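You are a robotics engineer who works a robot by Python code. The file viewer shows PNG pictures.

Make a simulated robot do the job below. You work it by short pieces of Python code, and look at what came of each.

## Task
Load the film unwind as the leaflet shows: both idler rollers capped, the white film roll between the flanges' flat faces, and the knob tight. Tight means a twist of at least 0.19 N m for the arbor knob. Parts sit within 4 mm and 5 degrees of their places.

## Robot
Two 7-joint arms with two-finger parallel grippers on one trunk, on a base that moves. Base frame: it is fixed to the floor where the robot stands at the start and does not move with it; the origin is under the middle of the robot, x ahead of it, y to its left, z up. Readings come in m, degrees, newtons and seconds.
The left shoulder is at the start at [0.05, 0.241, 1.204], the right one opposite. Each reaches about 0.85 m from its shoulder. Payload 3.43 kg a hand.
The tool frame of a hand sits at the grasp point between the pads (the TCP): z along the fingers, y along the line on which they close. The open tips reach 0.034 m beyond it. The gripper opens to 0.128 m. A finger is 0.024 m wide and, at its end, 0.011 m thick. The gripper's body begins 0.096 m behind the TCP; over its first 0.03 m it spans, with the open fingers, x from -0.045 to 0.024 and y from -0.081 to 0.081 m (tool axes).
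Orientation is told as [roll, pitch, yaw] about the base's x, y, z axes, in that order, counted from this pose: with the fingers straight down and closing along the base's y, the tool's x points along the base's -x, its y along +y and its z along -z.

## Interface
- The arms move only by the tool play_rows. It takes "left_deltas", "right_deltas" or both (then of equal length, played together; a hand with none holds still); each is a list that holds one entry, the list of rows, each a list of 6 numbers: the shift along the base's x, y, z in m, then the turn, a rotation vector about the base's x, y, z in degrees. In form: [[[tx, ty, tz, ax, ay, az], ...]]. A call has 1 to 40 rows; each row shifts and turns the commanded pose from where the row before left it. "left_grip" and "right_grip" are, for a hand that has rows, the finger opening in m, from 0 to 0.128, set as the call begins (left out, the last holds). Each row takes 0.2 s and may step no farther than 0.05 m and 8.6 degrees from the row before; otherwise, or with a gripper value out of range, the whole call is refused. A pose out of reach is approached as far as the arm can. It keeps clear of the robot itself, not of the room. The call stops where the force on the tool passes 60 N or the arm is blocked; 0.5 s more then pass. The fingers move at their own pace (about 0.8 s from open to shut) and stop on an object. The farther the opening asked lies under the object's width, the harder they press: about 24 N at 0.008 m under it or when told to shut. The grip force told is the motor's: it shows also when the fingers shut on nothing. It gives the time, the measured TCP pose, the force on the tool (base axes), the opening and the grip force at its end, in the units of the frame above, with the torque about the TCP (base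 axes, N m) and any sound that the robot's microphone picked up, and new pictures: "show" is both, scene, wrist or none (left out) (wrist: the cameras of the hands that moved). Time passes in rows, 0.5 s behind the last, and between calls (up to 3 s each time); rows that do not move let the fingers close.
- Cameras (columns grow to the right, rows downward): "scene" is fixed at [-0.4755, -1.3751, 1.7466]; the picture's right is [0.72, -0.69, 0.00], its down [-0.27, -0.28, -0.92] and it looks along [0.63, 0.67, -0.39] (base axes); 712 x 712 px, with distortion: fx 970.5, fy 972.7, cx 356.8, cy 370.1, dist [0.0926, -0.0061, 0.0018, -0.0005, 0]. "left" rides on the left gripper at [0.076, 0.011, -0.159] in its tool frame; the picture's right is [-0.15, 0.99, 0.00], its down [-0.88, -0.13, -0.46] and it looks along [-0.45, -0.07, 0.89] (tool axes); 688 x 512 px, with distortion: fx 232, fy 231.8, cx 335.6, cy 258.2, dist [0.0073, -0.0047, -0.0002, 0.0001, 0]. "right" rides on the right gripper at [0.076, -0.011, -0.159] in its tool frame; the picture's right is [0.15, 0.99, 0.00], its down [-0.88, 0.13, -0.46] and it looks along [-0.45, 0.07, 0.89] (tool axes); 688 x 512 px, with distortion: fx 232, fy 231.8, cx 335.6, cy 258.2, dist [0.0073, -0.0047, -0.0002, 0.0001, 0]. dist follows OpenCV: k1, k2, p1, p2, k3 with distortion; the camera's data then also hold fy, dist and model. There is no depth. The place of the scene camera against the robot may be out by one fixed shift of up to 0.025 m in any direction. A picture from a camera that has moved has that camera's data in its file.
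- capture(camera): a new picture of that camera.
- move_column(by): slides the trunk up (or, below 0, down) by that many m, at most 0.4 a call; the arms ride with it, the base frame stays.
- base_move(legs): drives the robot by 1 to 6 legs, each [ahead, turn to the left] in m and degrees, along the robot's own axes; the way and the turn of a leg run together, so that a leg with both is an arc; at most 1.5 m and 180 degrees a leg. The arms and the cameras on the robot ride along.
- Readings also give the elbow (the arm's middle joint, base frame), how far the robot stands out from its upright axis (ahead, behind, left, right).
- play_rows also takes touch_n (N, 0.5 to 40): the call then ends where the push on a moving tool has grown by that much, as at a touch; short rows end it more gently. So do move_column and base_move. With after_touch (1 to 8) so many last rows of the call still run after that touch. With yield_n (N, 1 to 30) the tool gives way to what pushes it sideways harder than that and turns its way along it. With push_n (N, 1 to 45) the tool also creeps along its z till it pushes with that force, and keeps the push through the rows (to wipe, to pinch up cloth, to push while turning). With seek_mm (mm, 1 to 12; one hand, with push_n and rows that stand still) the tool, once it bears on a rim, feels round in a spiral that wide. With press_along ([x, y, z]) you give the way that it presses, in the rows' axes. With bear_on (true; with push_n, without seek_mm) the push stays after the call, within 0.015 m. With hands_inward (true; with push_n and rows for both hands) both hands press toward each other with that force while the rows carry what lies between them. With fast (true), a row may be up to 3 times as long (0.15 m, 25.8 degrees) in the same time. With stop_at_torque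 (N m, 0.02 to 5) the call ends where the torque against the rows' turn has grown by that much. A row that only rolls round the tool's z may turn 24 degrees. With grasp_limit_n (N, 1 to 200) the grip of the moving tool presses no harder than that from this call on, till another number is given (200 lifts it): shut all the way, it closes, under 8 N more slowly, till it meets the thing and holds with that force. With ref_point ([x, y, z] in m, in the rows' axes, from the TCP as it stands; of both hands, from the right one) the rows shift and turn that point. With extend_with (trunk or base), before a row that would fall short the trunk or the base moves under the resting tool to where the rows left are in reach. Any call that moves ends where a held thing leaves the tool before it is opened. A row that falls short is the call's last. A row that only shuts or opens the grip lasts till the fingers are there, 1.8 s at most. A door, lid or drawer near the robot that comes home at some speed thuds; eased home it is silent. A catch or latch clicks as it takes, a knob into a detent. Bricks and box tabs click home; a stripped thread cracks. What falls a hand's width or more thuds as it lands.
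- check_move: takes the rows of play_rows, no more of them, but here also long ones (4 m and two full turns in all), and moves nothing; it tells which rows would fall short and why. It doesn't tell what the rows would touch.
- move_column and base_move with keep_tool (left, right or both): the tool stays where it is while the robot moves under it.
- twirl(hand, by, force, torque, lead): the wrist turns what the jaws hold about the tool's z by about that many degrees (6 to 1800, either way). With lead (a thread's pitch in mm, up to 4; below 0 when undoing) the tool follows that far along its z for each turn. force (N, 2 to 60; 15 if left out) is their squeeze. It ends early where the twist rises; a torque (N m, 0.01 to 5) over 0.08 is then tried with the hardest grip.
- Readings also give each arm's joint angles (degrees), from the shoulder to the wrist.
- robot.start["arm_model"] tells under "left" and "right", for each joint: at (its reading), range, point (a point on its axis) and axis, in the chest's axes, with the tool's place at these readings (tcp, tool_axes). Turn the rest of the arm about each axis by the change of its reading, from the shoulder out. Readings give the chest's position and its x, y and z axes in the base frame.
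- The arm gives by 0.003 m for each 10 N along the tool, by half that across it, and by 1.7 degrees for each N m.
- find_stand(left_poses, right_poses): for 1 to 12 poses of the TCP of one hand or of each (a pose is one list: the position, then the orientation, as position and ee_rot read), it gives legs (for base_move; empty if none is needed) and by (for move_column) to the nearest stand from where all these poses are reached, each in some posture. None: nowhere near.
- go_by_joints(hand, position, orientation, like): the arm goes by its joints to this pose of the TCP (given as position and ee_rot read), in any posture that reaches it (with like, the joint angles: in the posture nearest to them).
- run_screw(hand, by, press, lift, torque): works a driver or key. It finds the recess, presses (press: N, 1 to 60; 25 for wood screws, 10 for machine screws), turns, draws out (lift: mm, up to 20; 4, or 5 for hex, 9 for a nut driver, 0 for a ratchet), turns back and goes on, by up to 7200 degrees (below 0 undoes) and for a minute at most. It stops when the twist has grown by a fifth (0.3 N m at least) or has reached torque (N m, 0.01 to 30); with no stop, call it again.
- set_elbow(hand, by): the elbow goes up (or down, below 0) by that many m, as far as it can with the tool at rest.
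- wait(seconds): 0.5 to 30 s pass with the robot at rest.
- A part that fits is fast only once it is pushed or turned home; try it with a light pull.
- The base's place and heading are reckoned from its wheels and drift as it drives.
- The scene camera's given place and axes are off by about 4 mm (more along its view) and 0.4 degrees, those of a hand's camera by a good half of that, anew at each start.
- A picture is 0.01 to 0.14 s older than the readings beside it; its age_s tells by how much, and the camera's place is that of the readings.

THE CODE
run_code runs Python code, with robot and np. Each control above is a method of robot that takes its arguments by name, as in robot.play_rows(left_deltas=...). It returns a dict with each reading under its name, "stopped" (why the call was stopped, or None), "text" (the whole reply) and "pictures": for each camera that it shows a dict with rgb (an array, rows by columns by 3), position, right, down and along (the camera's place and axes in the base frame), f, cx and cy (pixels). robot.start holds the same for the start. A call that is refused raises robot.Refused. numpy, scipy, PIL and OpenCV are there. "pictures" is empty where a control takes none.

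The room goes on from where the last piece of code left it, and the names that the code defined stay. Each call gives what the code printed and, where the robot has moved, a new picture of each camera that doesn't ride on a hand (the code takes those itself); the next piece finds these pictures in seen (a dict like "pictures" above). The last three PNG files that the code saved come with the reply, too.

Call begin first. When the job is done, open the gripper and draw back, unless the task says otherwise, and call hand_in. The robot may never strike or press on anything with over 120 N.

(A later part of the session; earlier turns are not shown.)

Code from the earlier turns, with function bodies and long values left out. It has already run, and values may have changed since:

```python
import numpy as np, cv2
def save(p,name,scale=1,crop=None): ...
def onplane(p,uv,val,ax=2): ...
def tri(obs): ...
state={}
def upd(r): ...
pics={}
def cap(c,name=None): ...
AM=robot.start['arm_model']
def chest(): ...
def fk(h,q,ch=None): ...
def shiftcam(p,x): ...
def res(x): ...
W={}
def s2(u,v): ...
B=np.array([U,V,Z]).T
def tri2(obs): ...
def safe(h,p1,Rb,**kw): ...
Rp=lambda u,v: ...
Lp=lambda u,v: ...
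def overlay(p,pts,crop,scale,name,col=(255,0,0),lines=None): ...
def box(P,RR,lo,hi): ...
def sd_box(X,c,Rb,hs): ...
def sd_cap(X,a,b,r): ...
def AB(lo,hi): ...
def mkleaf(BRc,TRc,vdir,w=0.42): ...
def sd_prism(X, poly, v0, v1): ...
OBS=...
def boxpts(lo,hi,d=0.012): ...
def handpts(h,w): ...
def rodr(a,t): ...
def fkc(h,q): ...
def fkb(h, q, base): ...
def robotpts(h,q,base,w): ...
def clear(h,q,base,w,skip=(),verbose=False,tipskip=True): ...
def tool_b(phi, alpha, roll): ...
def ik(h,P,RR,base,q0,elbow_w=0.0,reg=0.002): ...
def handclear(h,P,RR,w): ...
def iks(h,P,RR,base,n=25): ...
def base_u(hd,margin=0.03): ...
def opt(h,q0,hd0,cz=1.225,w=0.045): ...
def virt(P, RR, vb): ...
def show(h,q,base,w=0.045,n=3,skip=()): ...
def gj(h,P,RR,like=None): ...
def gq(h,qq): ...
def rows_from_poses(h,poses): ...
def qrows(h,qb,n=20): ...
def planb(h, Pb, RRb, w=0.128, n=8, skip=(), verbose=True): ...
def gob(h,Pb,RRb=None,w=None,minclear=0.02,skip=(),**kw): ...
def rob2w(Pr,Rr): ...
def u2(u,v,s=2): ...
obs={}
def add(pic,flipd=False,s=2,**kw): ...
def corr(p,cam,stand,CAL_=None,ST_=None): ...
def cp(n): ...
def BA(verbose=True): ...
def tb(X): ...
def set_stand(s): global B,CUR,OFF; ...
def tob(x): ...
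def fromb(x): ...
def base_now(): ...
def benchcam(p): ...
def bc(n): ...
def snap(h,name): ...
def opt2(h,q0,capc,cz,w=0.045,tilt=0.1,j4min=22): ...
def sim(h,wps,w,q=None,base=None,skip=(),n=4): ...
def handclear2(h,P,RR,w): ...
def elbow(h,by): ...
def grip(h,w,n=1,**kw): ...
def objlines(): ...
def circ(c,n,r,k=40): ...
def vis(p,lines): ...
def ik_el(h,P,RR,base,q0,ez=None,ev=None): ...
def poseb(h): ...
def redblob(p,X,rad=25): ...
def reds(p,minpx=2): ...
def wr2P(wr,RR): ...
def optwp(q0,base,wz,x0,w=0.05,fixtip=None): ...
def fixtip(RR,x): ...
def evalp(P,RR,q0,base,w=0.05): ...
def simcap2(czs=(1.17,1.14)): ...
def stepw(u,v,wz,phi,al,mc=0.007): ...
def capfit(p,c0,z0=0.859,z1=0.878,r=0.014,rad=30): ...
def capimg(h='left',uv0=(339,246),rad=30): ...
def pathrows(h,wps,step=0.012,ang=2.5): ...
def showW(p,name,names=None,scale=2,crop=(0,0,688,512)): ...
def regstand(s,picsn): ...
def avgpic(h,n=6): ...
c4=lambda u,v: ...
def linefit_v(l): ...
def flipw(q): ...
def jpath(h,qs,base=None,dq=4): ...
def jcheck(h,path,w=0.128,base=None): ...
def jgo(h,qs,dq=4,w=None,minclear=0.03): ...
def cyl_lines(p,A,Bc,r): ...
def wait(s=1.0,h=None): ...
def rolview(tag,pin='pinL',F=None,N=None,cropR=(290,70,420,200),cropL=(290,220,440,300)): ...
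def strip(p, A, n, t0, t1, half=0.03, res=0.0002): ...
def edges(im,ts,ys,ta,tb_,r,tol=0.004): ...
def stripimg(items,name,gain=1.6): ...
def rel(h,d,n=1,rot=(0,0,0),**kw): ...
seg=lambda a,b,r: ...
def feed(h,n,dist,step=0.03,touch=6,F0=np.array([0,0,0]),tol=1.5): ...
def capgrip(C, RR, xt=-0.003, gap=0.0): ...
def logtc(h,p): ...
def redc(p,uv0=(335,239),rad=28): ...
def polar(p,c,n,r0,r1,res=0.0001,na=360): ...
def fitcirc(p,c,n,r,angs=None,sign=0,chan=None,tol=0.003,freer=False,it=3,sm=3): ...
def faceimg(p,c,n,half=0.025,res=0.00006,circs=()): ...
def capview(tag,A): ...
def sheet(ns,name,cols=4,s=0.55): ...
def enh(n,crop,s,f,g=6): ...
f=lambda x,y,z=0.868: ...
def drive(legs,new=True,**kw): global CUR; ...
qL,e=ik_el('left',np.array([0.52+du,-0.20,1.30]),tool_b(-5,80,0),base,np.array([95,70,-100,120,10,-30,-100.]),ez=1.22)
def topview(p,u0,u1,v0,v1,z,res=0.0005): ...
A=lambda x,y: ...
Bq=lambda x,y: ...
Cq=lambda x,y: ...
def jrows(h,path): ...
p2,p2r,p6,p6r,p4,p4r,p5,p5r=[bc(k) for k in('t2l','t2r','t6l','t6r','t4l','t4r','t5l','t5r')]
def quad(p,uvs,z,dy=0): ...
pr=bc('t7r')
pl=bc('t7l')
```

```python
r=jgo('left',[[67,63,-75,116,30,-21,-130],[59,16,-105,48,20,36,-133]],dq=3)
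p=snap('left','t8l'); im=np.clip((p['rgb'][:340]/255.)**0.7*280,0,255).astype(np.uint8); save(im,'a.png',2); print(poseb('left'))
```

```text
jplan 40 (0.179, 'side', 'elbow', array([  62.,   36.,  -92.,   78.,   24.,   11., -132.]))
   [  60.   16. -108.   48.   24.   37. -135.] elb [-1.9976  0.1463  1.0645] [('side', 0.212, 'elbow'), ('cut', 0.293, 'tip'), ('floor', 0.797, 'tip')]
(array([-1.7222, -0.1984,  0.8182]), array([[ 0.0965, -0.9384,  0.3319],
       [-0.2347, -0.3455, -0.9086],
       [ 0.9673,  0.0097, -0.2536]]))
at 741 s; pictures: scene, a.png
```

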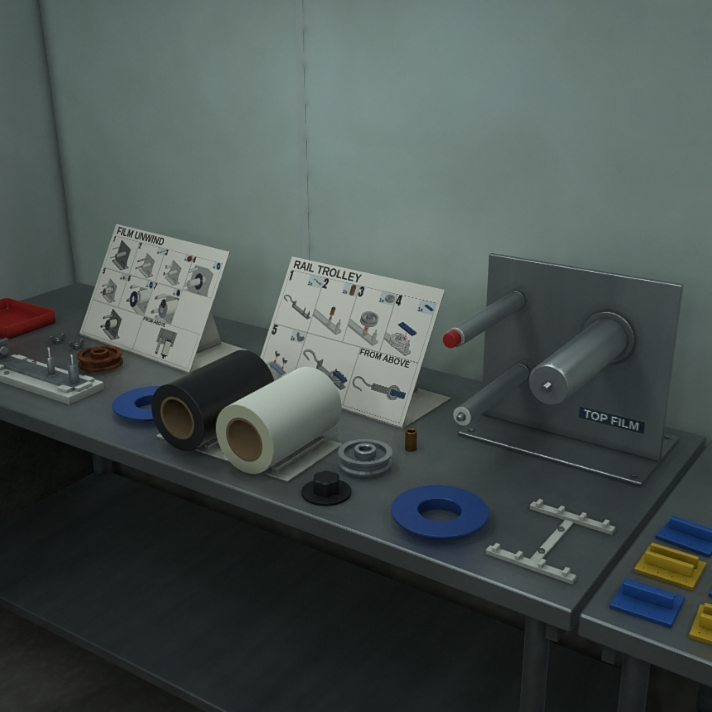

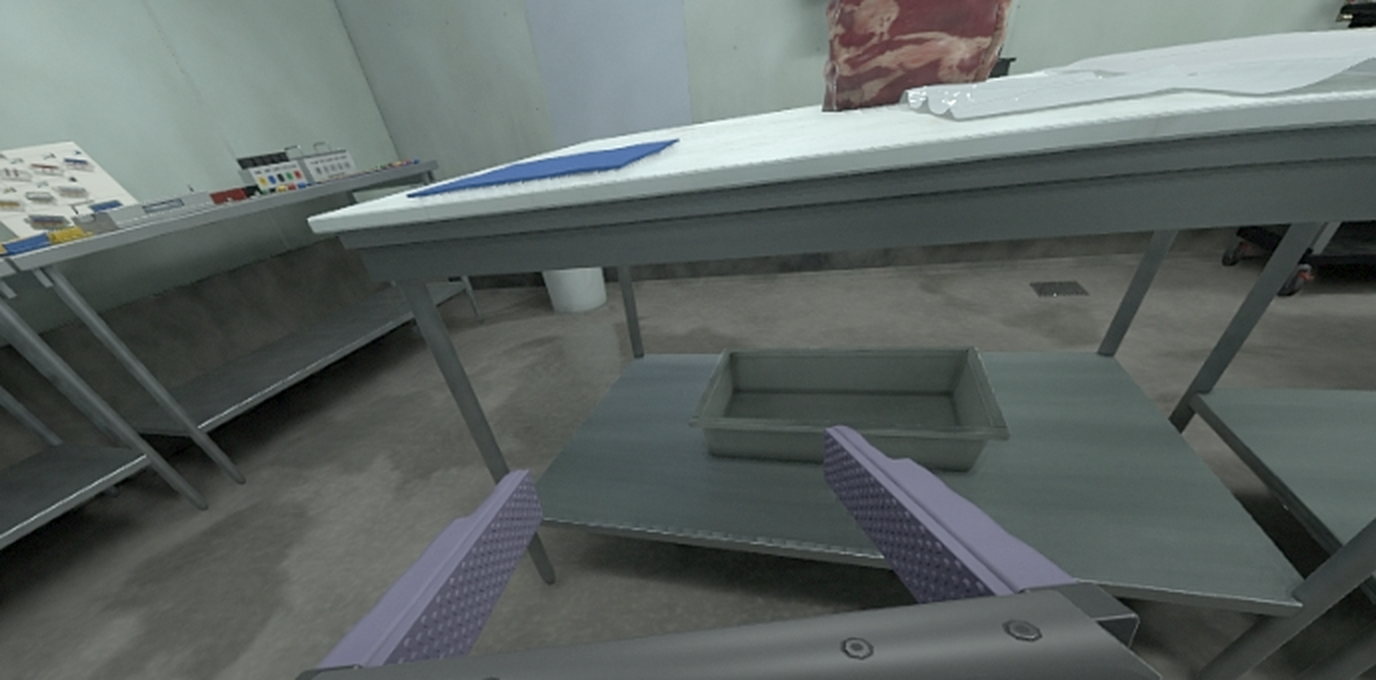

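```python
r=gob('left',[-1.95,-0.30,0.74],tool_b(-75,78,0),quiet=True)
p=snap('left','t9l'); im=np.clip((p['rgb'][:340]/255.)**0.7*280,0,255).astype(np.uint8); save(im,'a.png',2)
p=bc('t8l')
for z in(0.33,0.36,0.39): quad(p,[(689,423),(724,348),(976,346),(1010,436)],z)
quad(p,[(545,519),(1303,602),(1115,355),(636,357)],0.26); print(onplane(p,u2(549,583),0)); quad(p,[(709,456),(972,471)],0.26)
```

```text
plan: worst (0.159, 'side', 'elbow', 0.88) err 0.0 0.0   [  31.   17.  -92.   70.   23.   20. -169.] elb [-2.1033  0.1505  0.9619] [('side', 0.161, 'elbow'), ('cut', 0.201, 'tip'), ('floor', 0.718, 'box')]
   [  26.   18.  -84.   73.    2.   18. -154.] elb [-2.1242  0.1535  0.9456] [('side', 0.155, 'elbow'), ('cut', 0.201, 'tip'), ('floor', 0.719, 'box')]
[[-1.419, -1.044], [-1.401, -1.501], [-2.104, -1.51], [-2.112, -1.057]] [0.457, 0.703, 0.452, 0.693]
[[-1.437, -0.996], [-1.419, -1.43], [-2.088, -1.438], [-2.095, -1.008]] [0.435, 0.668, 0.43, 0.658]
[[-1.455, -0.948], [-1.438, -1.359], [-2.071, -1.367], [-2.078, -0.959]] [0.412, 0.633, 0.407, 0.624]
[[-1.16, -0.712], [-2.458, -0.751], [-2.466, -1.614], [-1.044, -1.588]] [1.299, 0.863, 1.422, 0.884]
[-1.0738 -0.7199  0.    ]
[[-1.475, -1.007], [-2.057, -1.023]] [0.582, 0.582]
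at 744 s; pictures: scene, a.png
```

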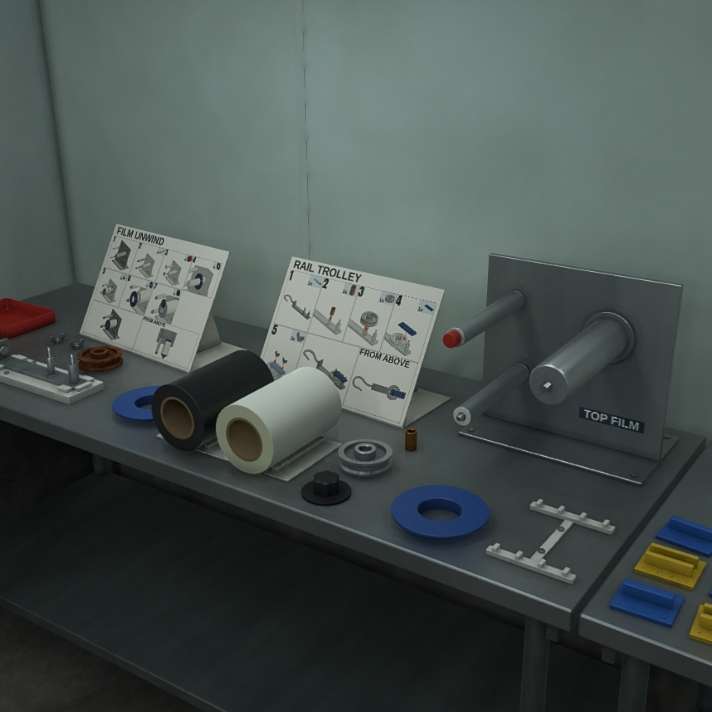

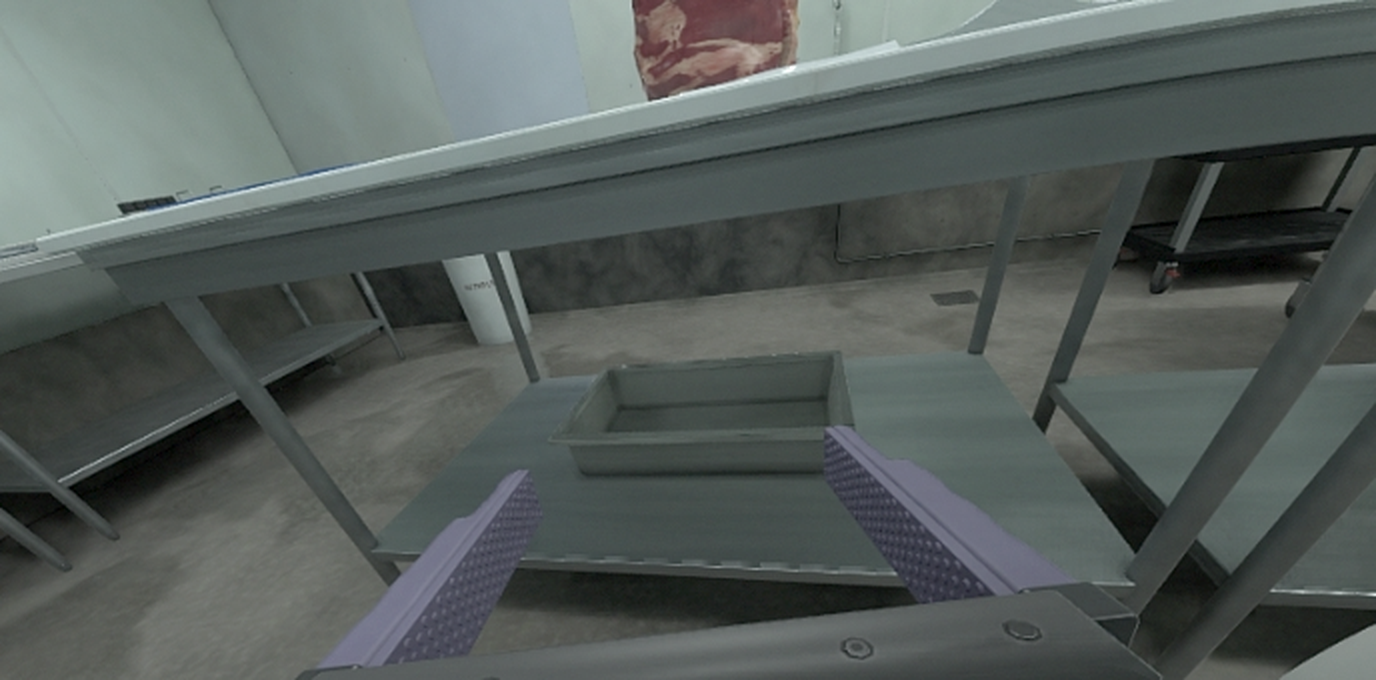

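```python
r=jgo('left',[[59,25,-95,70,15,10,-135],[67,63,-75,116,30,-21,-130],qL],dq=3)
r=drive([[0,1.0],[1.3,0]])
r=drive([[0,-base_now()[2]],[0.8,0]])
pl=snap('left','l21_0'); showW(pl,'a.png',crop=(0,100,688,400)); pr=snap('right','r21_0'); showW(pr,'b.png',crop=(0,100,688,400))
```

```text
jplan 45 (0.152, 'side', 'elbow', array([  31.,   19.,  -86.,   72.,    4.,   17., -151.]))
   [  96.   67.  -71.  130.   38.  -66. -114.] elb [-2.1253  0.3567  1.2382] [('side', 0.293, 'elbow'), ('cut', 0.642, 'upper'), ('table', 1.0, 'tip')]
stand 20 [-1.0031 -0.1156  2.8461  1.2179] None  [0.596, 0.28, 0.584, 0.587]
stand 21 [-0.1981 -0.1162 -0.4101  1.2169] None  [0.597, 0.28, 0.584, 0.587]
at 765 s; pictures: scene, a.png, b.png
```

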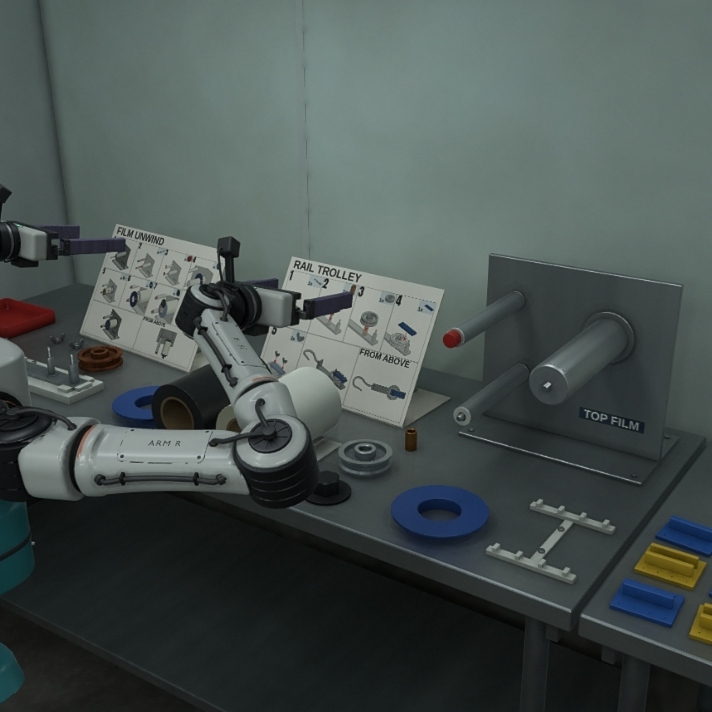

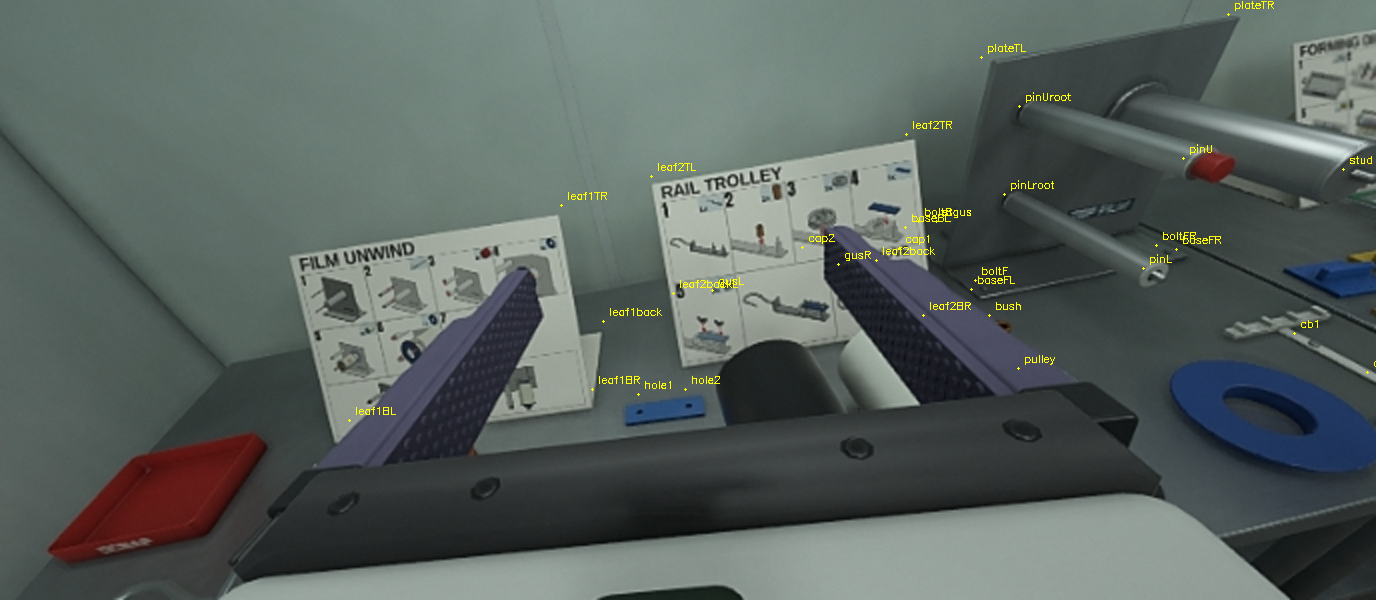

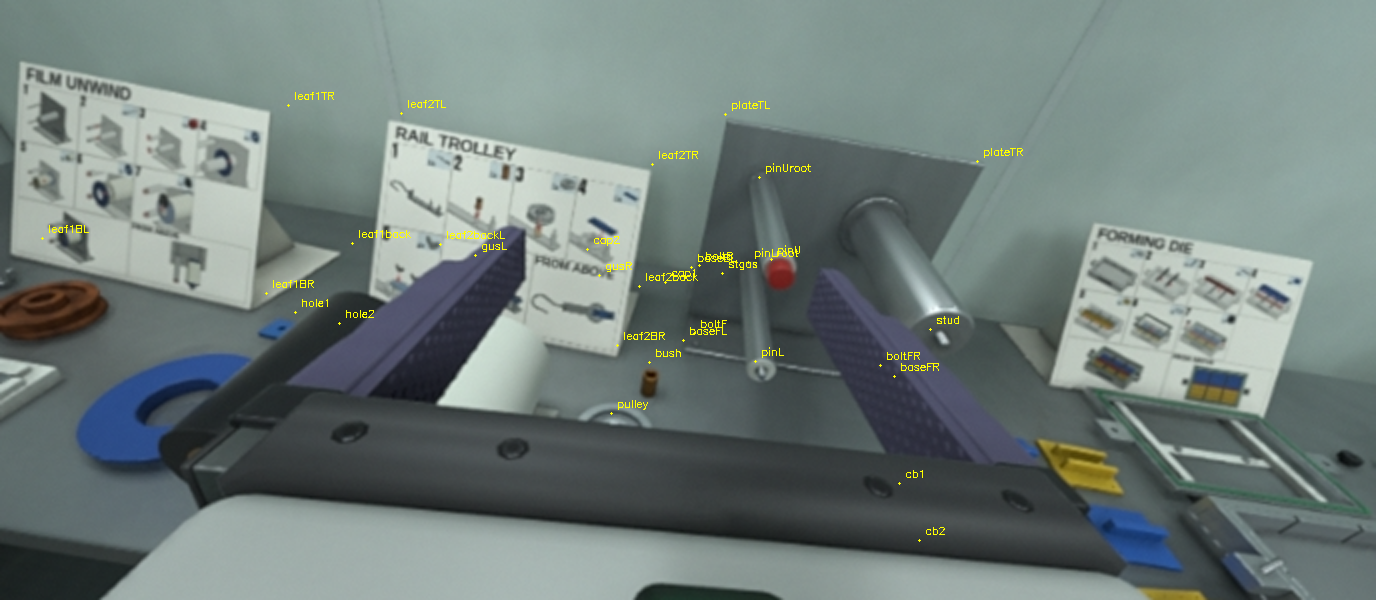

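```python
def reg(**pp):
    for k,d in pp.items(): add(k,**d)
    regstand(CUR,list(pp))
    for k in pp:
        for n in obs: obs[n].pop(k,None)
reg(l21_0=dict(plateTL=(991,261),plateTR=(1239,217),leaf2TR=(915,340),leaf2TL=(652,383),leaf1TR=(558,415),leaf1BR=(593,608),hole1=(640,612),hole2=(689,606),pinL=(1162,475)),
    r21_0=dict(plateTL=(727,321),plateTR=(984,366),leaf2TR=(651,370),leaf2TL=(389,321),leaf1TR=(270,312),leaf1BR=(250,508),leaf2BR=(617,555),bush=(650,574),stud=(944,540),pinL=(763,573)))
OBS.pop('side'); OBS['cut']=lambda X:sd_box(X,*AB([-4.16,-1.75,0.0],[-1.0,-0.55,0.92]))
r=drive([[0.11-base_now()[0],0]])
TL=tb(W['leaf2TL']); TR=tb(W['leaf2TR']); BR=tb(W['leaf2BR']); dn=(BR-TR)/np.linalg.norm(BR-TR); ev=(TR-TL)/np.linalg.norm(TR-TL)
X=TL+dn*0.03+ev*0.04; print(X)
Rt=tool_b(0,75,0); Pt=X-Rt[:,2]*0.034+[-0.035,0,0]
q=sim('left',[([0.78,0.09,1.2],Rt),(Pt,Rt)],0.0)
```

```text
stand 21 [-0.0036 -0.0278] -0.9092248925547749 rms 0.71 (-0.16762365640549706, -0.09102576635406662, -1.6611079039412875, 1.2169)
stand 22 [ 0.1038 -0.0988 -1.6893  1.2178] None  [0.597, 0.28, 0.584, 0.587]
[0.9511 0.0803 1.1005]
[0.78 0.09 1.2 ] (0.16, 'leaf', 'tip') e 0.0   [  88.   46.  -79.  107.   22.  -66. -107.] elb [0.3968 0.3428 1.2121] [('leaf', 0.16, 'tip'), ('black', 0.175, 'box'), ('white', 0.238, 'body')]
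[0.8832 0.0803 1.1093] (0.025, 'leaf', 'tip') e 0.0   [  80.   33.  -82.   78.   12.  -48. -104.] elb [0.4333 0.2831 1.1725] [('leaf', 0.025, 'tip'), ('black', 0.099, 'box'), ('white', 0.172, 'body')]
at 768 s; pictures: scene
```

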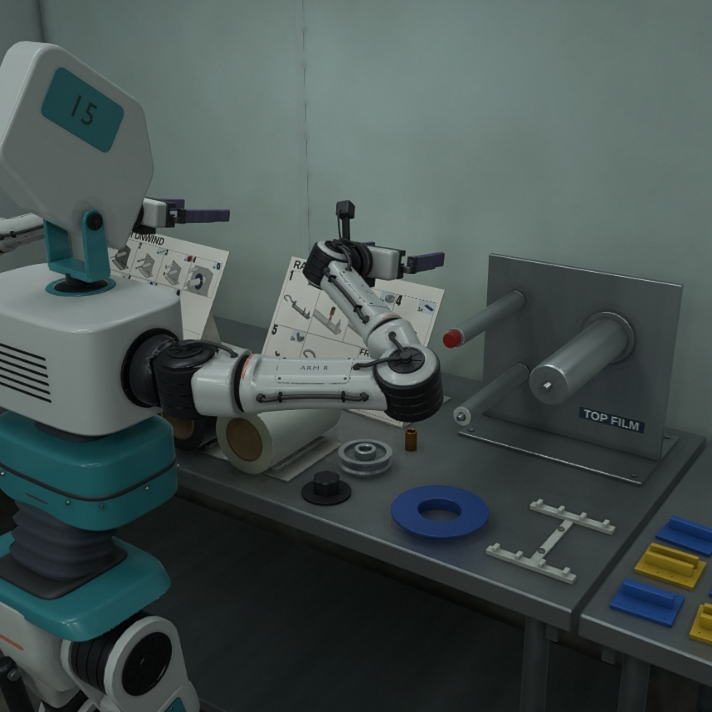

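```python
r=gob('left',[0.78,0.09,1.2],Rt,quiet=True,grip=0.0); r=grip('left',0.0,quiet=True)
r=gob('left',Pt,Rt,quiet=True,step=0.02)
a0=cap('right'); s0=cap('scene')
r=rel('left',[0.018,0,0],9,touch_n=2.5)
for i in range(8):
    if r['stopped']: break
    r=rel('left',[0.002,0,0],2,touch_n=2.5); F=B.T@np.array(r['left_wrist_force'])
    if F[0]<-2: break
wait(1.0,'left')
a1=cap('right'); s1=cap('scene'); l1=cap('left')
d=np.abs(a1['rgb'].astype(float)-a0['rgb']).mean(2); save(np.vstack([a1['rgb'][120:330,:400],np.repeat(np.clip(d*4,0,255).astype(np.uint8)[120:330,:400,None],3,2)]),'a.png',3)
```

```text
plan: worst (0.158, 'leaf', 'tip', 1.0) err 0.0 0.0   [  88.   46.  -79.  107.   22.  -66. -107.] elb [0.3968 0.3428 1.2121] [('leaf', 0.158, 'tip'), ('black', 0.175, 'box'), ('white', 0.233, 'finger')]
   [  87.   46.  -78.  106.   22.  -66. -108.] elb [0.3977 0.3417 1.2103] [('leaf', 0.157, 'tip'), ('black', 0.176, 'box'), ('white', 0.234, 'finger')]
plan: worst (0.025, 'leaf', 'tip', 1.0) err 0.0 0.0   [  79.   33.  -82.   78.   12.  -48. -105.] elb [0.4332 0.283  1.1706] [('leaf', 0.025, 'tip'), ('black', 0.099, 'box'), ('white', 0.172, 'body')]
   [  79.   32.  -81.   77.   12.  -48. -105.] elb [0.4339 0.2811 1.1693] [('leaf', 0.023, 'tip'), ('black', 0.099, 'box'), ('white', 0.172, 'body')]
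left P [0.9029 0.0803 1.1102] F [0.8 0.9 0.7] T [-0.01  0.03  0.  ] w 0.0001  
left P [0.9052 0.0806 1.1075] F [-0.4  0.2  0. ] T [-0.   -0.01  0.  ] w 0.0001  
left P [0.9076 0.0802 1.1084] F [ 0.3 -0.3  0.4] T [ 0.01 -0.    0.01] w 0.0001  
left P [0.9094 0.0811 1.1087] F [-0.8 -0.2 -0.2] T [ 0.01 -0.    0.01] w 0.0001  
left P [0.9108 0.0799 1.1082] F [0.7 0.4 0.5] T [ 0.01 -0.01 -0.04] w 0.0001  
left P [0.9135 0.0794 1.1096] F [0.2 0.9 0.5] T [ 0.04 -0.02  0.02] w 0.0001  
left p [0.8765, 0.3042, 1.109] rot [-0.1, 75.1, -167.8] F [-0.1, 0.4, 0.2] T [-0.03, -0.01, -0.01] w 0.0001 gf 19.6 J [80.1, 27.8, -81.4, 67.1, 13.2, -42.5, -107.4]
STOPPED stopped in row 2 (left hand): the force on the tool changed by as much as was asked; the commanded pose now lies on the row's line, as far along as the tool got
  | left joints allow a turn about the tool's z of: [120.0, -250.0] | stops so far: 1 | stopped in row 2 (left hand): the force on the tool changed by as much as was asked; the commanded pose now lies on the row's line, as far along as the tool got
left P [0.9133 0.0798 1.109 ] F [-0.   0.4  0.2] T [-0.03 -0.   -0.01] w 0.0001  stopped in row 2 (left hand): the force on the tool changed by as much as was asked; the commanded pose now lies on the row's line, as far along as the tool got
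left P [0.9133 0.08   1.1085] F [ 0.03 -0.1   0.41] T [-0.034 -0.013  0.04 ] w 0.0001 gf 18.7
at 780 s; pictures: scene, a.png
```

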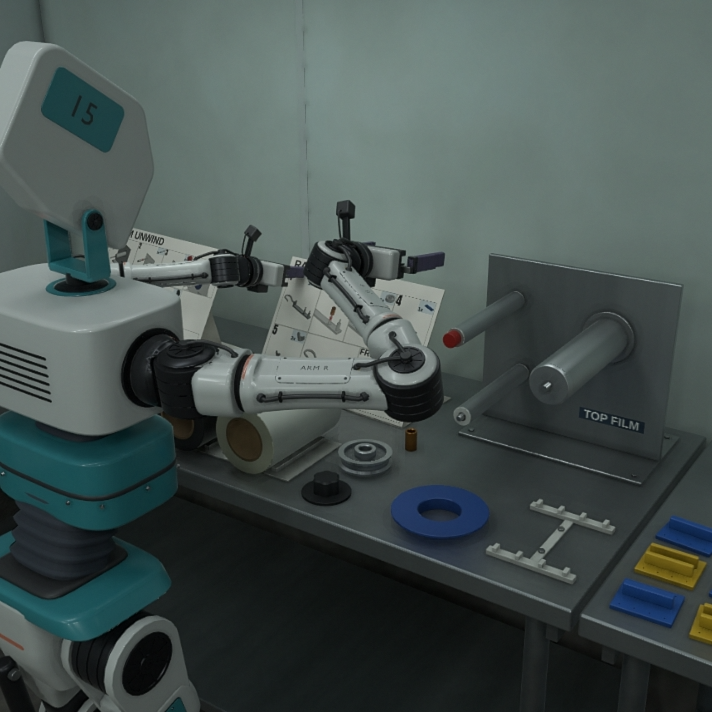

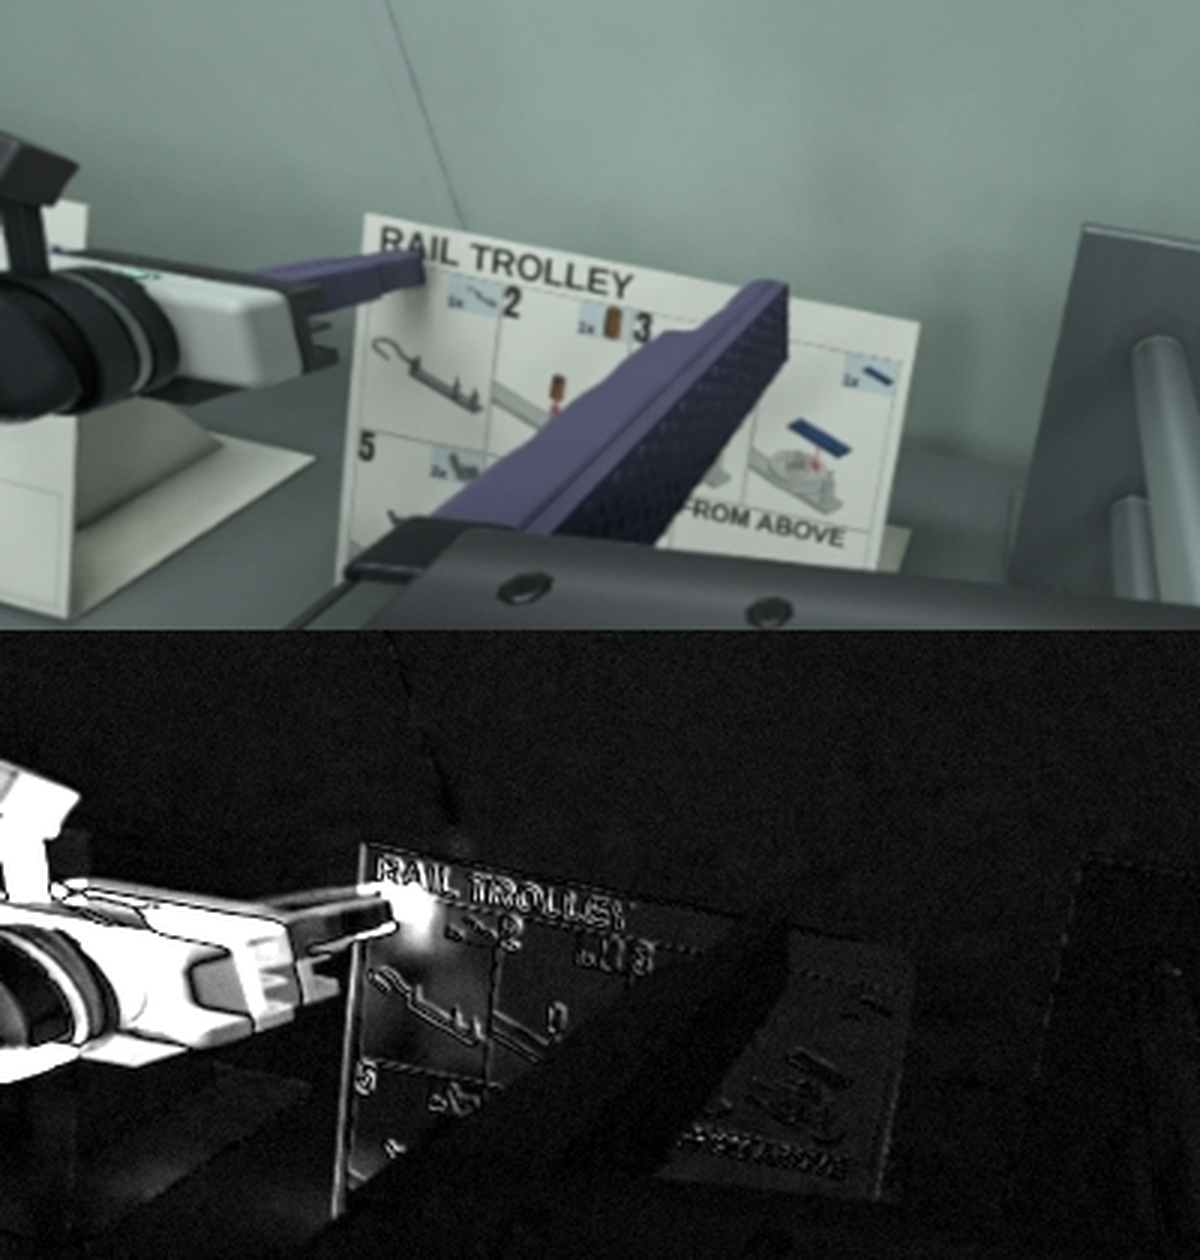

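```python
r=rel('left',[-0.06,0,0.02],4)
r=gob('left',[0.74,0.12,1.25],tool_b(0,78,0),quiet=True,grip=0.128)
r=jgo('left',[qL],dq=3)
r=drive([[-0.33,0]])
bs=(0.115,-0.29,-90.0,0.83)
print(fkb('left',[0,6,0,20,0,0,0],bs)[2])
RR=tool_b(20,68,180); wr=np.array([0.41,-0.34,0.216]); P=wr2P(wr,RR)
lo,hi=np.array(AM['left']['range']).T
sols=iks('left',P,RR,bs,n=40)
for q in sorted(sols,key=lambda q:q[2])[::2]: show('left',q,bs,0.003)
```

```text
left P [0.8544 0.0805 1.1286] F [ 0.3 -0.5  0.2] T [-0.   -0.01 -0.02] w 0.0001  
plan: worst (0.08, 'leaf', 'tip', 0.12) err 0.0 0.0   [  90.   54.  -74.  116.   26.  -69. -110.] elb [0.3665 0.3736 1.2233] [('leaf', 0.221, 'tip'), ('black', 0.224, 'box'), ('white', 0.291, 'body')]
   [  90.   53.  -74.  116.   26.  -70. -111.] elb [0.3685 0.372  1.2221] [('leaf', 0.22, 'tip'), ('black', 0.224, 'box'), ('white', 0.291, 'body')]
jplan 6 (0.233, 'black', 'box', array([  89.,   55.,  -71.,  118.,   28.,  -70., -112.]))
   [  94.   67.  -67.  130.   38.  -67. -116.] elb [0.3072 0.4144 1.2341] [('black', 0.267, 'tip'), ('leaf', 0.314, 'tip'), ('white', 0.322, 'tip')]
stand 23 [-0.2212 -0.0883 -1.6319  1.2182] None  [0.597, 0.28, 0.584, 0.587]
[[ 0.2917 -0.34    0.83  ]
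 [ 0.3561 -0.34    0.83  ]
 [ 0.3659 -0.34    0.7374]
 [ 0.3885 -0.36    0.5217]
 [ 0.3987 -0.374   0.4252]
 [ 0.4187 -0.4438  0.2345]
 [ 0.4241 -0.4626  0.1831]]
at 787 s; pictures: scene
```

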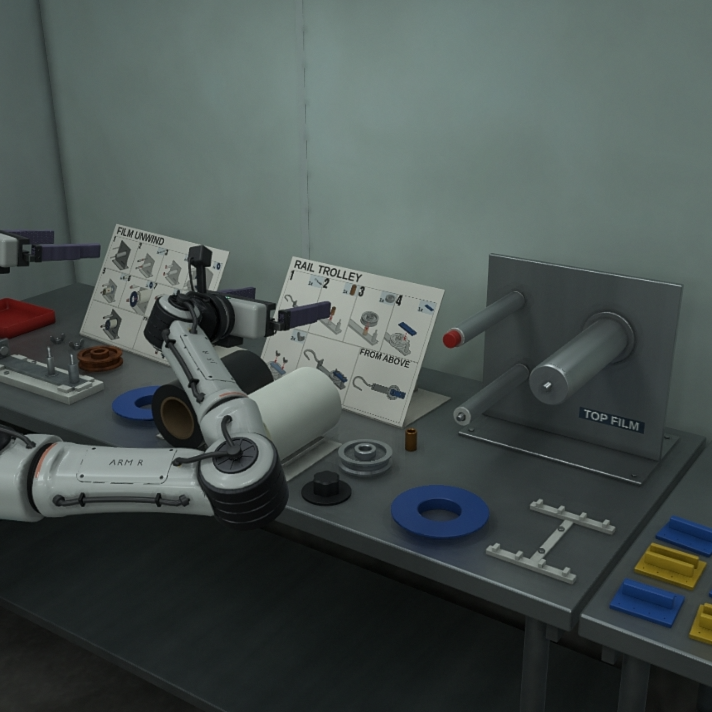

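```python
OBS['shelf']=lambda X:sd_box(X,*AB([0.465,-0.77,0.235],[1.08,1.05,0.26]))
r=drive([[0,-88.4]])
bs=base_now(); bl=(bs[0],bs[1],bs[2],0.83)
RR=tool_b(0,64,180); wr=np.array([bs[0]+0.28,bs[1]-0.05,0.232]); P=wr2P(wr,RR)
sols=iks('left',P,RR,bl,n=60)
for q in sorted(sols,key=lambda q:q[2])[::3]: show('left',q,bl,0.003,n=1)
print(state['left_joint angles'])
```

```text
stand 24 [ -0.2217  -0.0882 -88.5175   1.2183] None  [0.596, 0.28, 0.584, 0.587]
   [  10.   15. -130.   30. -147.   73.    9.] elb [ 0.0882 -0.1716  0.5294] [('floor', 0.099, 'cam')]
   [   9.   16. -126.   30.   30.  -74. -172.] elb [ 0.0906 -0.1678  0.5294] [('floor', 0.099, 'cam')]
   [   6.   18. -110.   30. -164.   75.    4.] elb [ 0.0975 -0.1534  0.5298] [('floor', 0.099, 'cam')]
   [ -6.  17. -63.  30. -25. -74. 172.] elb [ 0.0932 -0.1071  0.529 ] [('floor', 0.099, 'cam')]
   [-12.  11. -30.  30. -54. -69. 165.] elb [ 0.0699 -0.0828  0.5272] [('floor', 0.099, 'cam')]
   [-14.   8. -16.  30. 114.  66. -17.] elb [ 0.0569 -0.077   0.5264] [('floor', 0.099, 'cam')]
   [-14.   4.  -0.  30. -81. -62. 162.] elb [ 0.0395 -0.0747  0.5252] [('floor', 0.099, 'cam')]
   [-14.   2.   6.  30. -88. -60. 162.] elb [ 0.0324 -0.0752  0.5248] [('floor', 0.099, 'cam')]
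   [-10.  -7.  42.  30.  55.  50. -15.] elb [-0.0023 -0.0916  0.5228] [('floor', 0.099, 'cam')]
   [ -9.  -8.  50.  30.  46.  49. -13.] elb [-0.0077 -0.0976  0.5225] [('floor', 0.099, 'cam')]
   [ -1. -11.  83.  30.   7.  45.  -3.] elb [-0.0205 -0.1292  0.5221] [('floor', 0.099, 'cam')]
   [  11.   -7.  134.   30.  127.  -50. -167.] elb [-0.0026 -0.1783  0.5237] [('floor', 0.099, 'cam')]
[93.4, 66.8, -67.3, 129.6, 38.3, -67.2, -115.4]
at 791 s; pictures: scene
```

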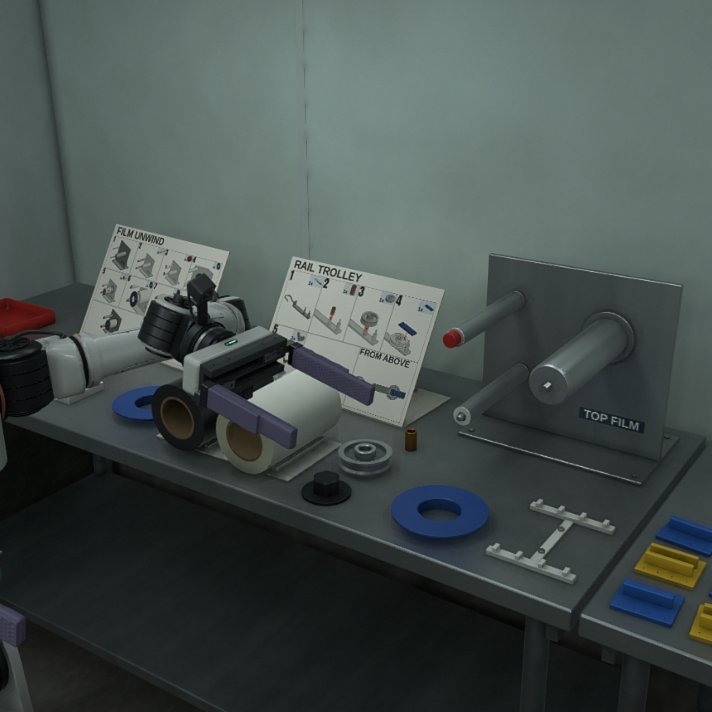

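```python
r=jgo('left',[[50,35,-35,115,38,-45,-105],[15,14,-8,90,45,-25,-90],[-3,10,0,50,70,25,-55],[-14,7,0,32,99,60,-18]],dq=4)
r=robot.move_column(by=-0.4); upd(r); print(r.get('stopped'),state['chest position'],state['trunk travel left (down, up)'],state['stands out'],state['left_joint angles'])
print(poseb('left'),base_now())
def bright(p,g=5,gam=0.75): return np.clip((p['rgb'].astype(float)*g/255)**gam*255,0,255).astype(np.uint8)
p=snap('left','d1'); save(bright(p,3)[::-1,::-1],'a.png',2)
```

```text
jplan 43 (0.213, 'table', 'body', array([ -0.,  11.,  -1.,  56.,  66.,  17., -60.]))
   [-11.  -3.  38.  33.  60.  49. -16.] elb [ 0.0142 -0.0885  0.9111] [('table', 0.273, 'box'), ('shelf', 0.275, 'tip'), ('knob', 0.31, 'tip')]
None [-0.1957, -0.1042, 1.0157] [-0.186, 0.215] [0.596, 0.28, 0.564, 0.587] [-11.5, -3.0, 36.4, 33.7, 62.2, 49.1, -17.1]
(array([ 0.3048, -0.1562,  0.3268]), array([[-0.4168,  0.0127,  0.9089],
       [-0.0298,  0.9992, -0.0276],
       [-0.9085, -0.0386, -0.4161]])) (-0.22157928256545528, -0.08867621199486583, -88.52861945237139, 1.0157)
at 810 s; pictures: scene, a.png
```

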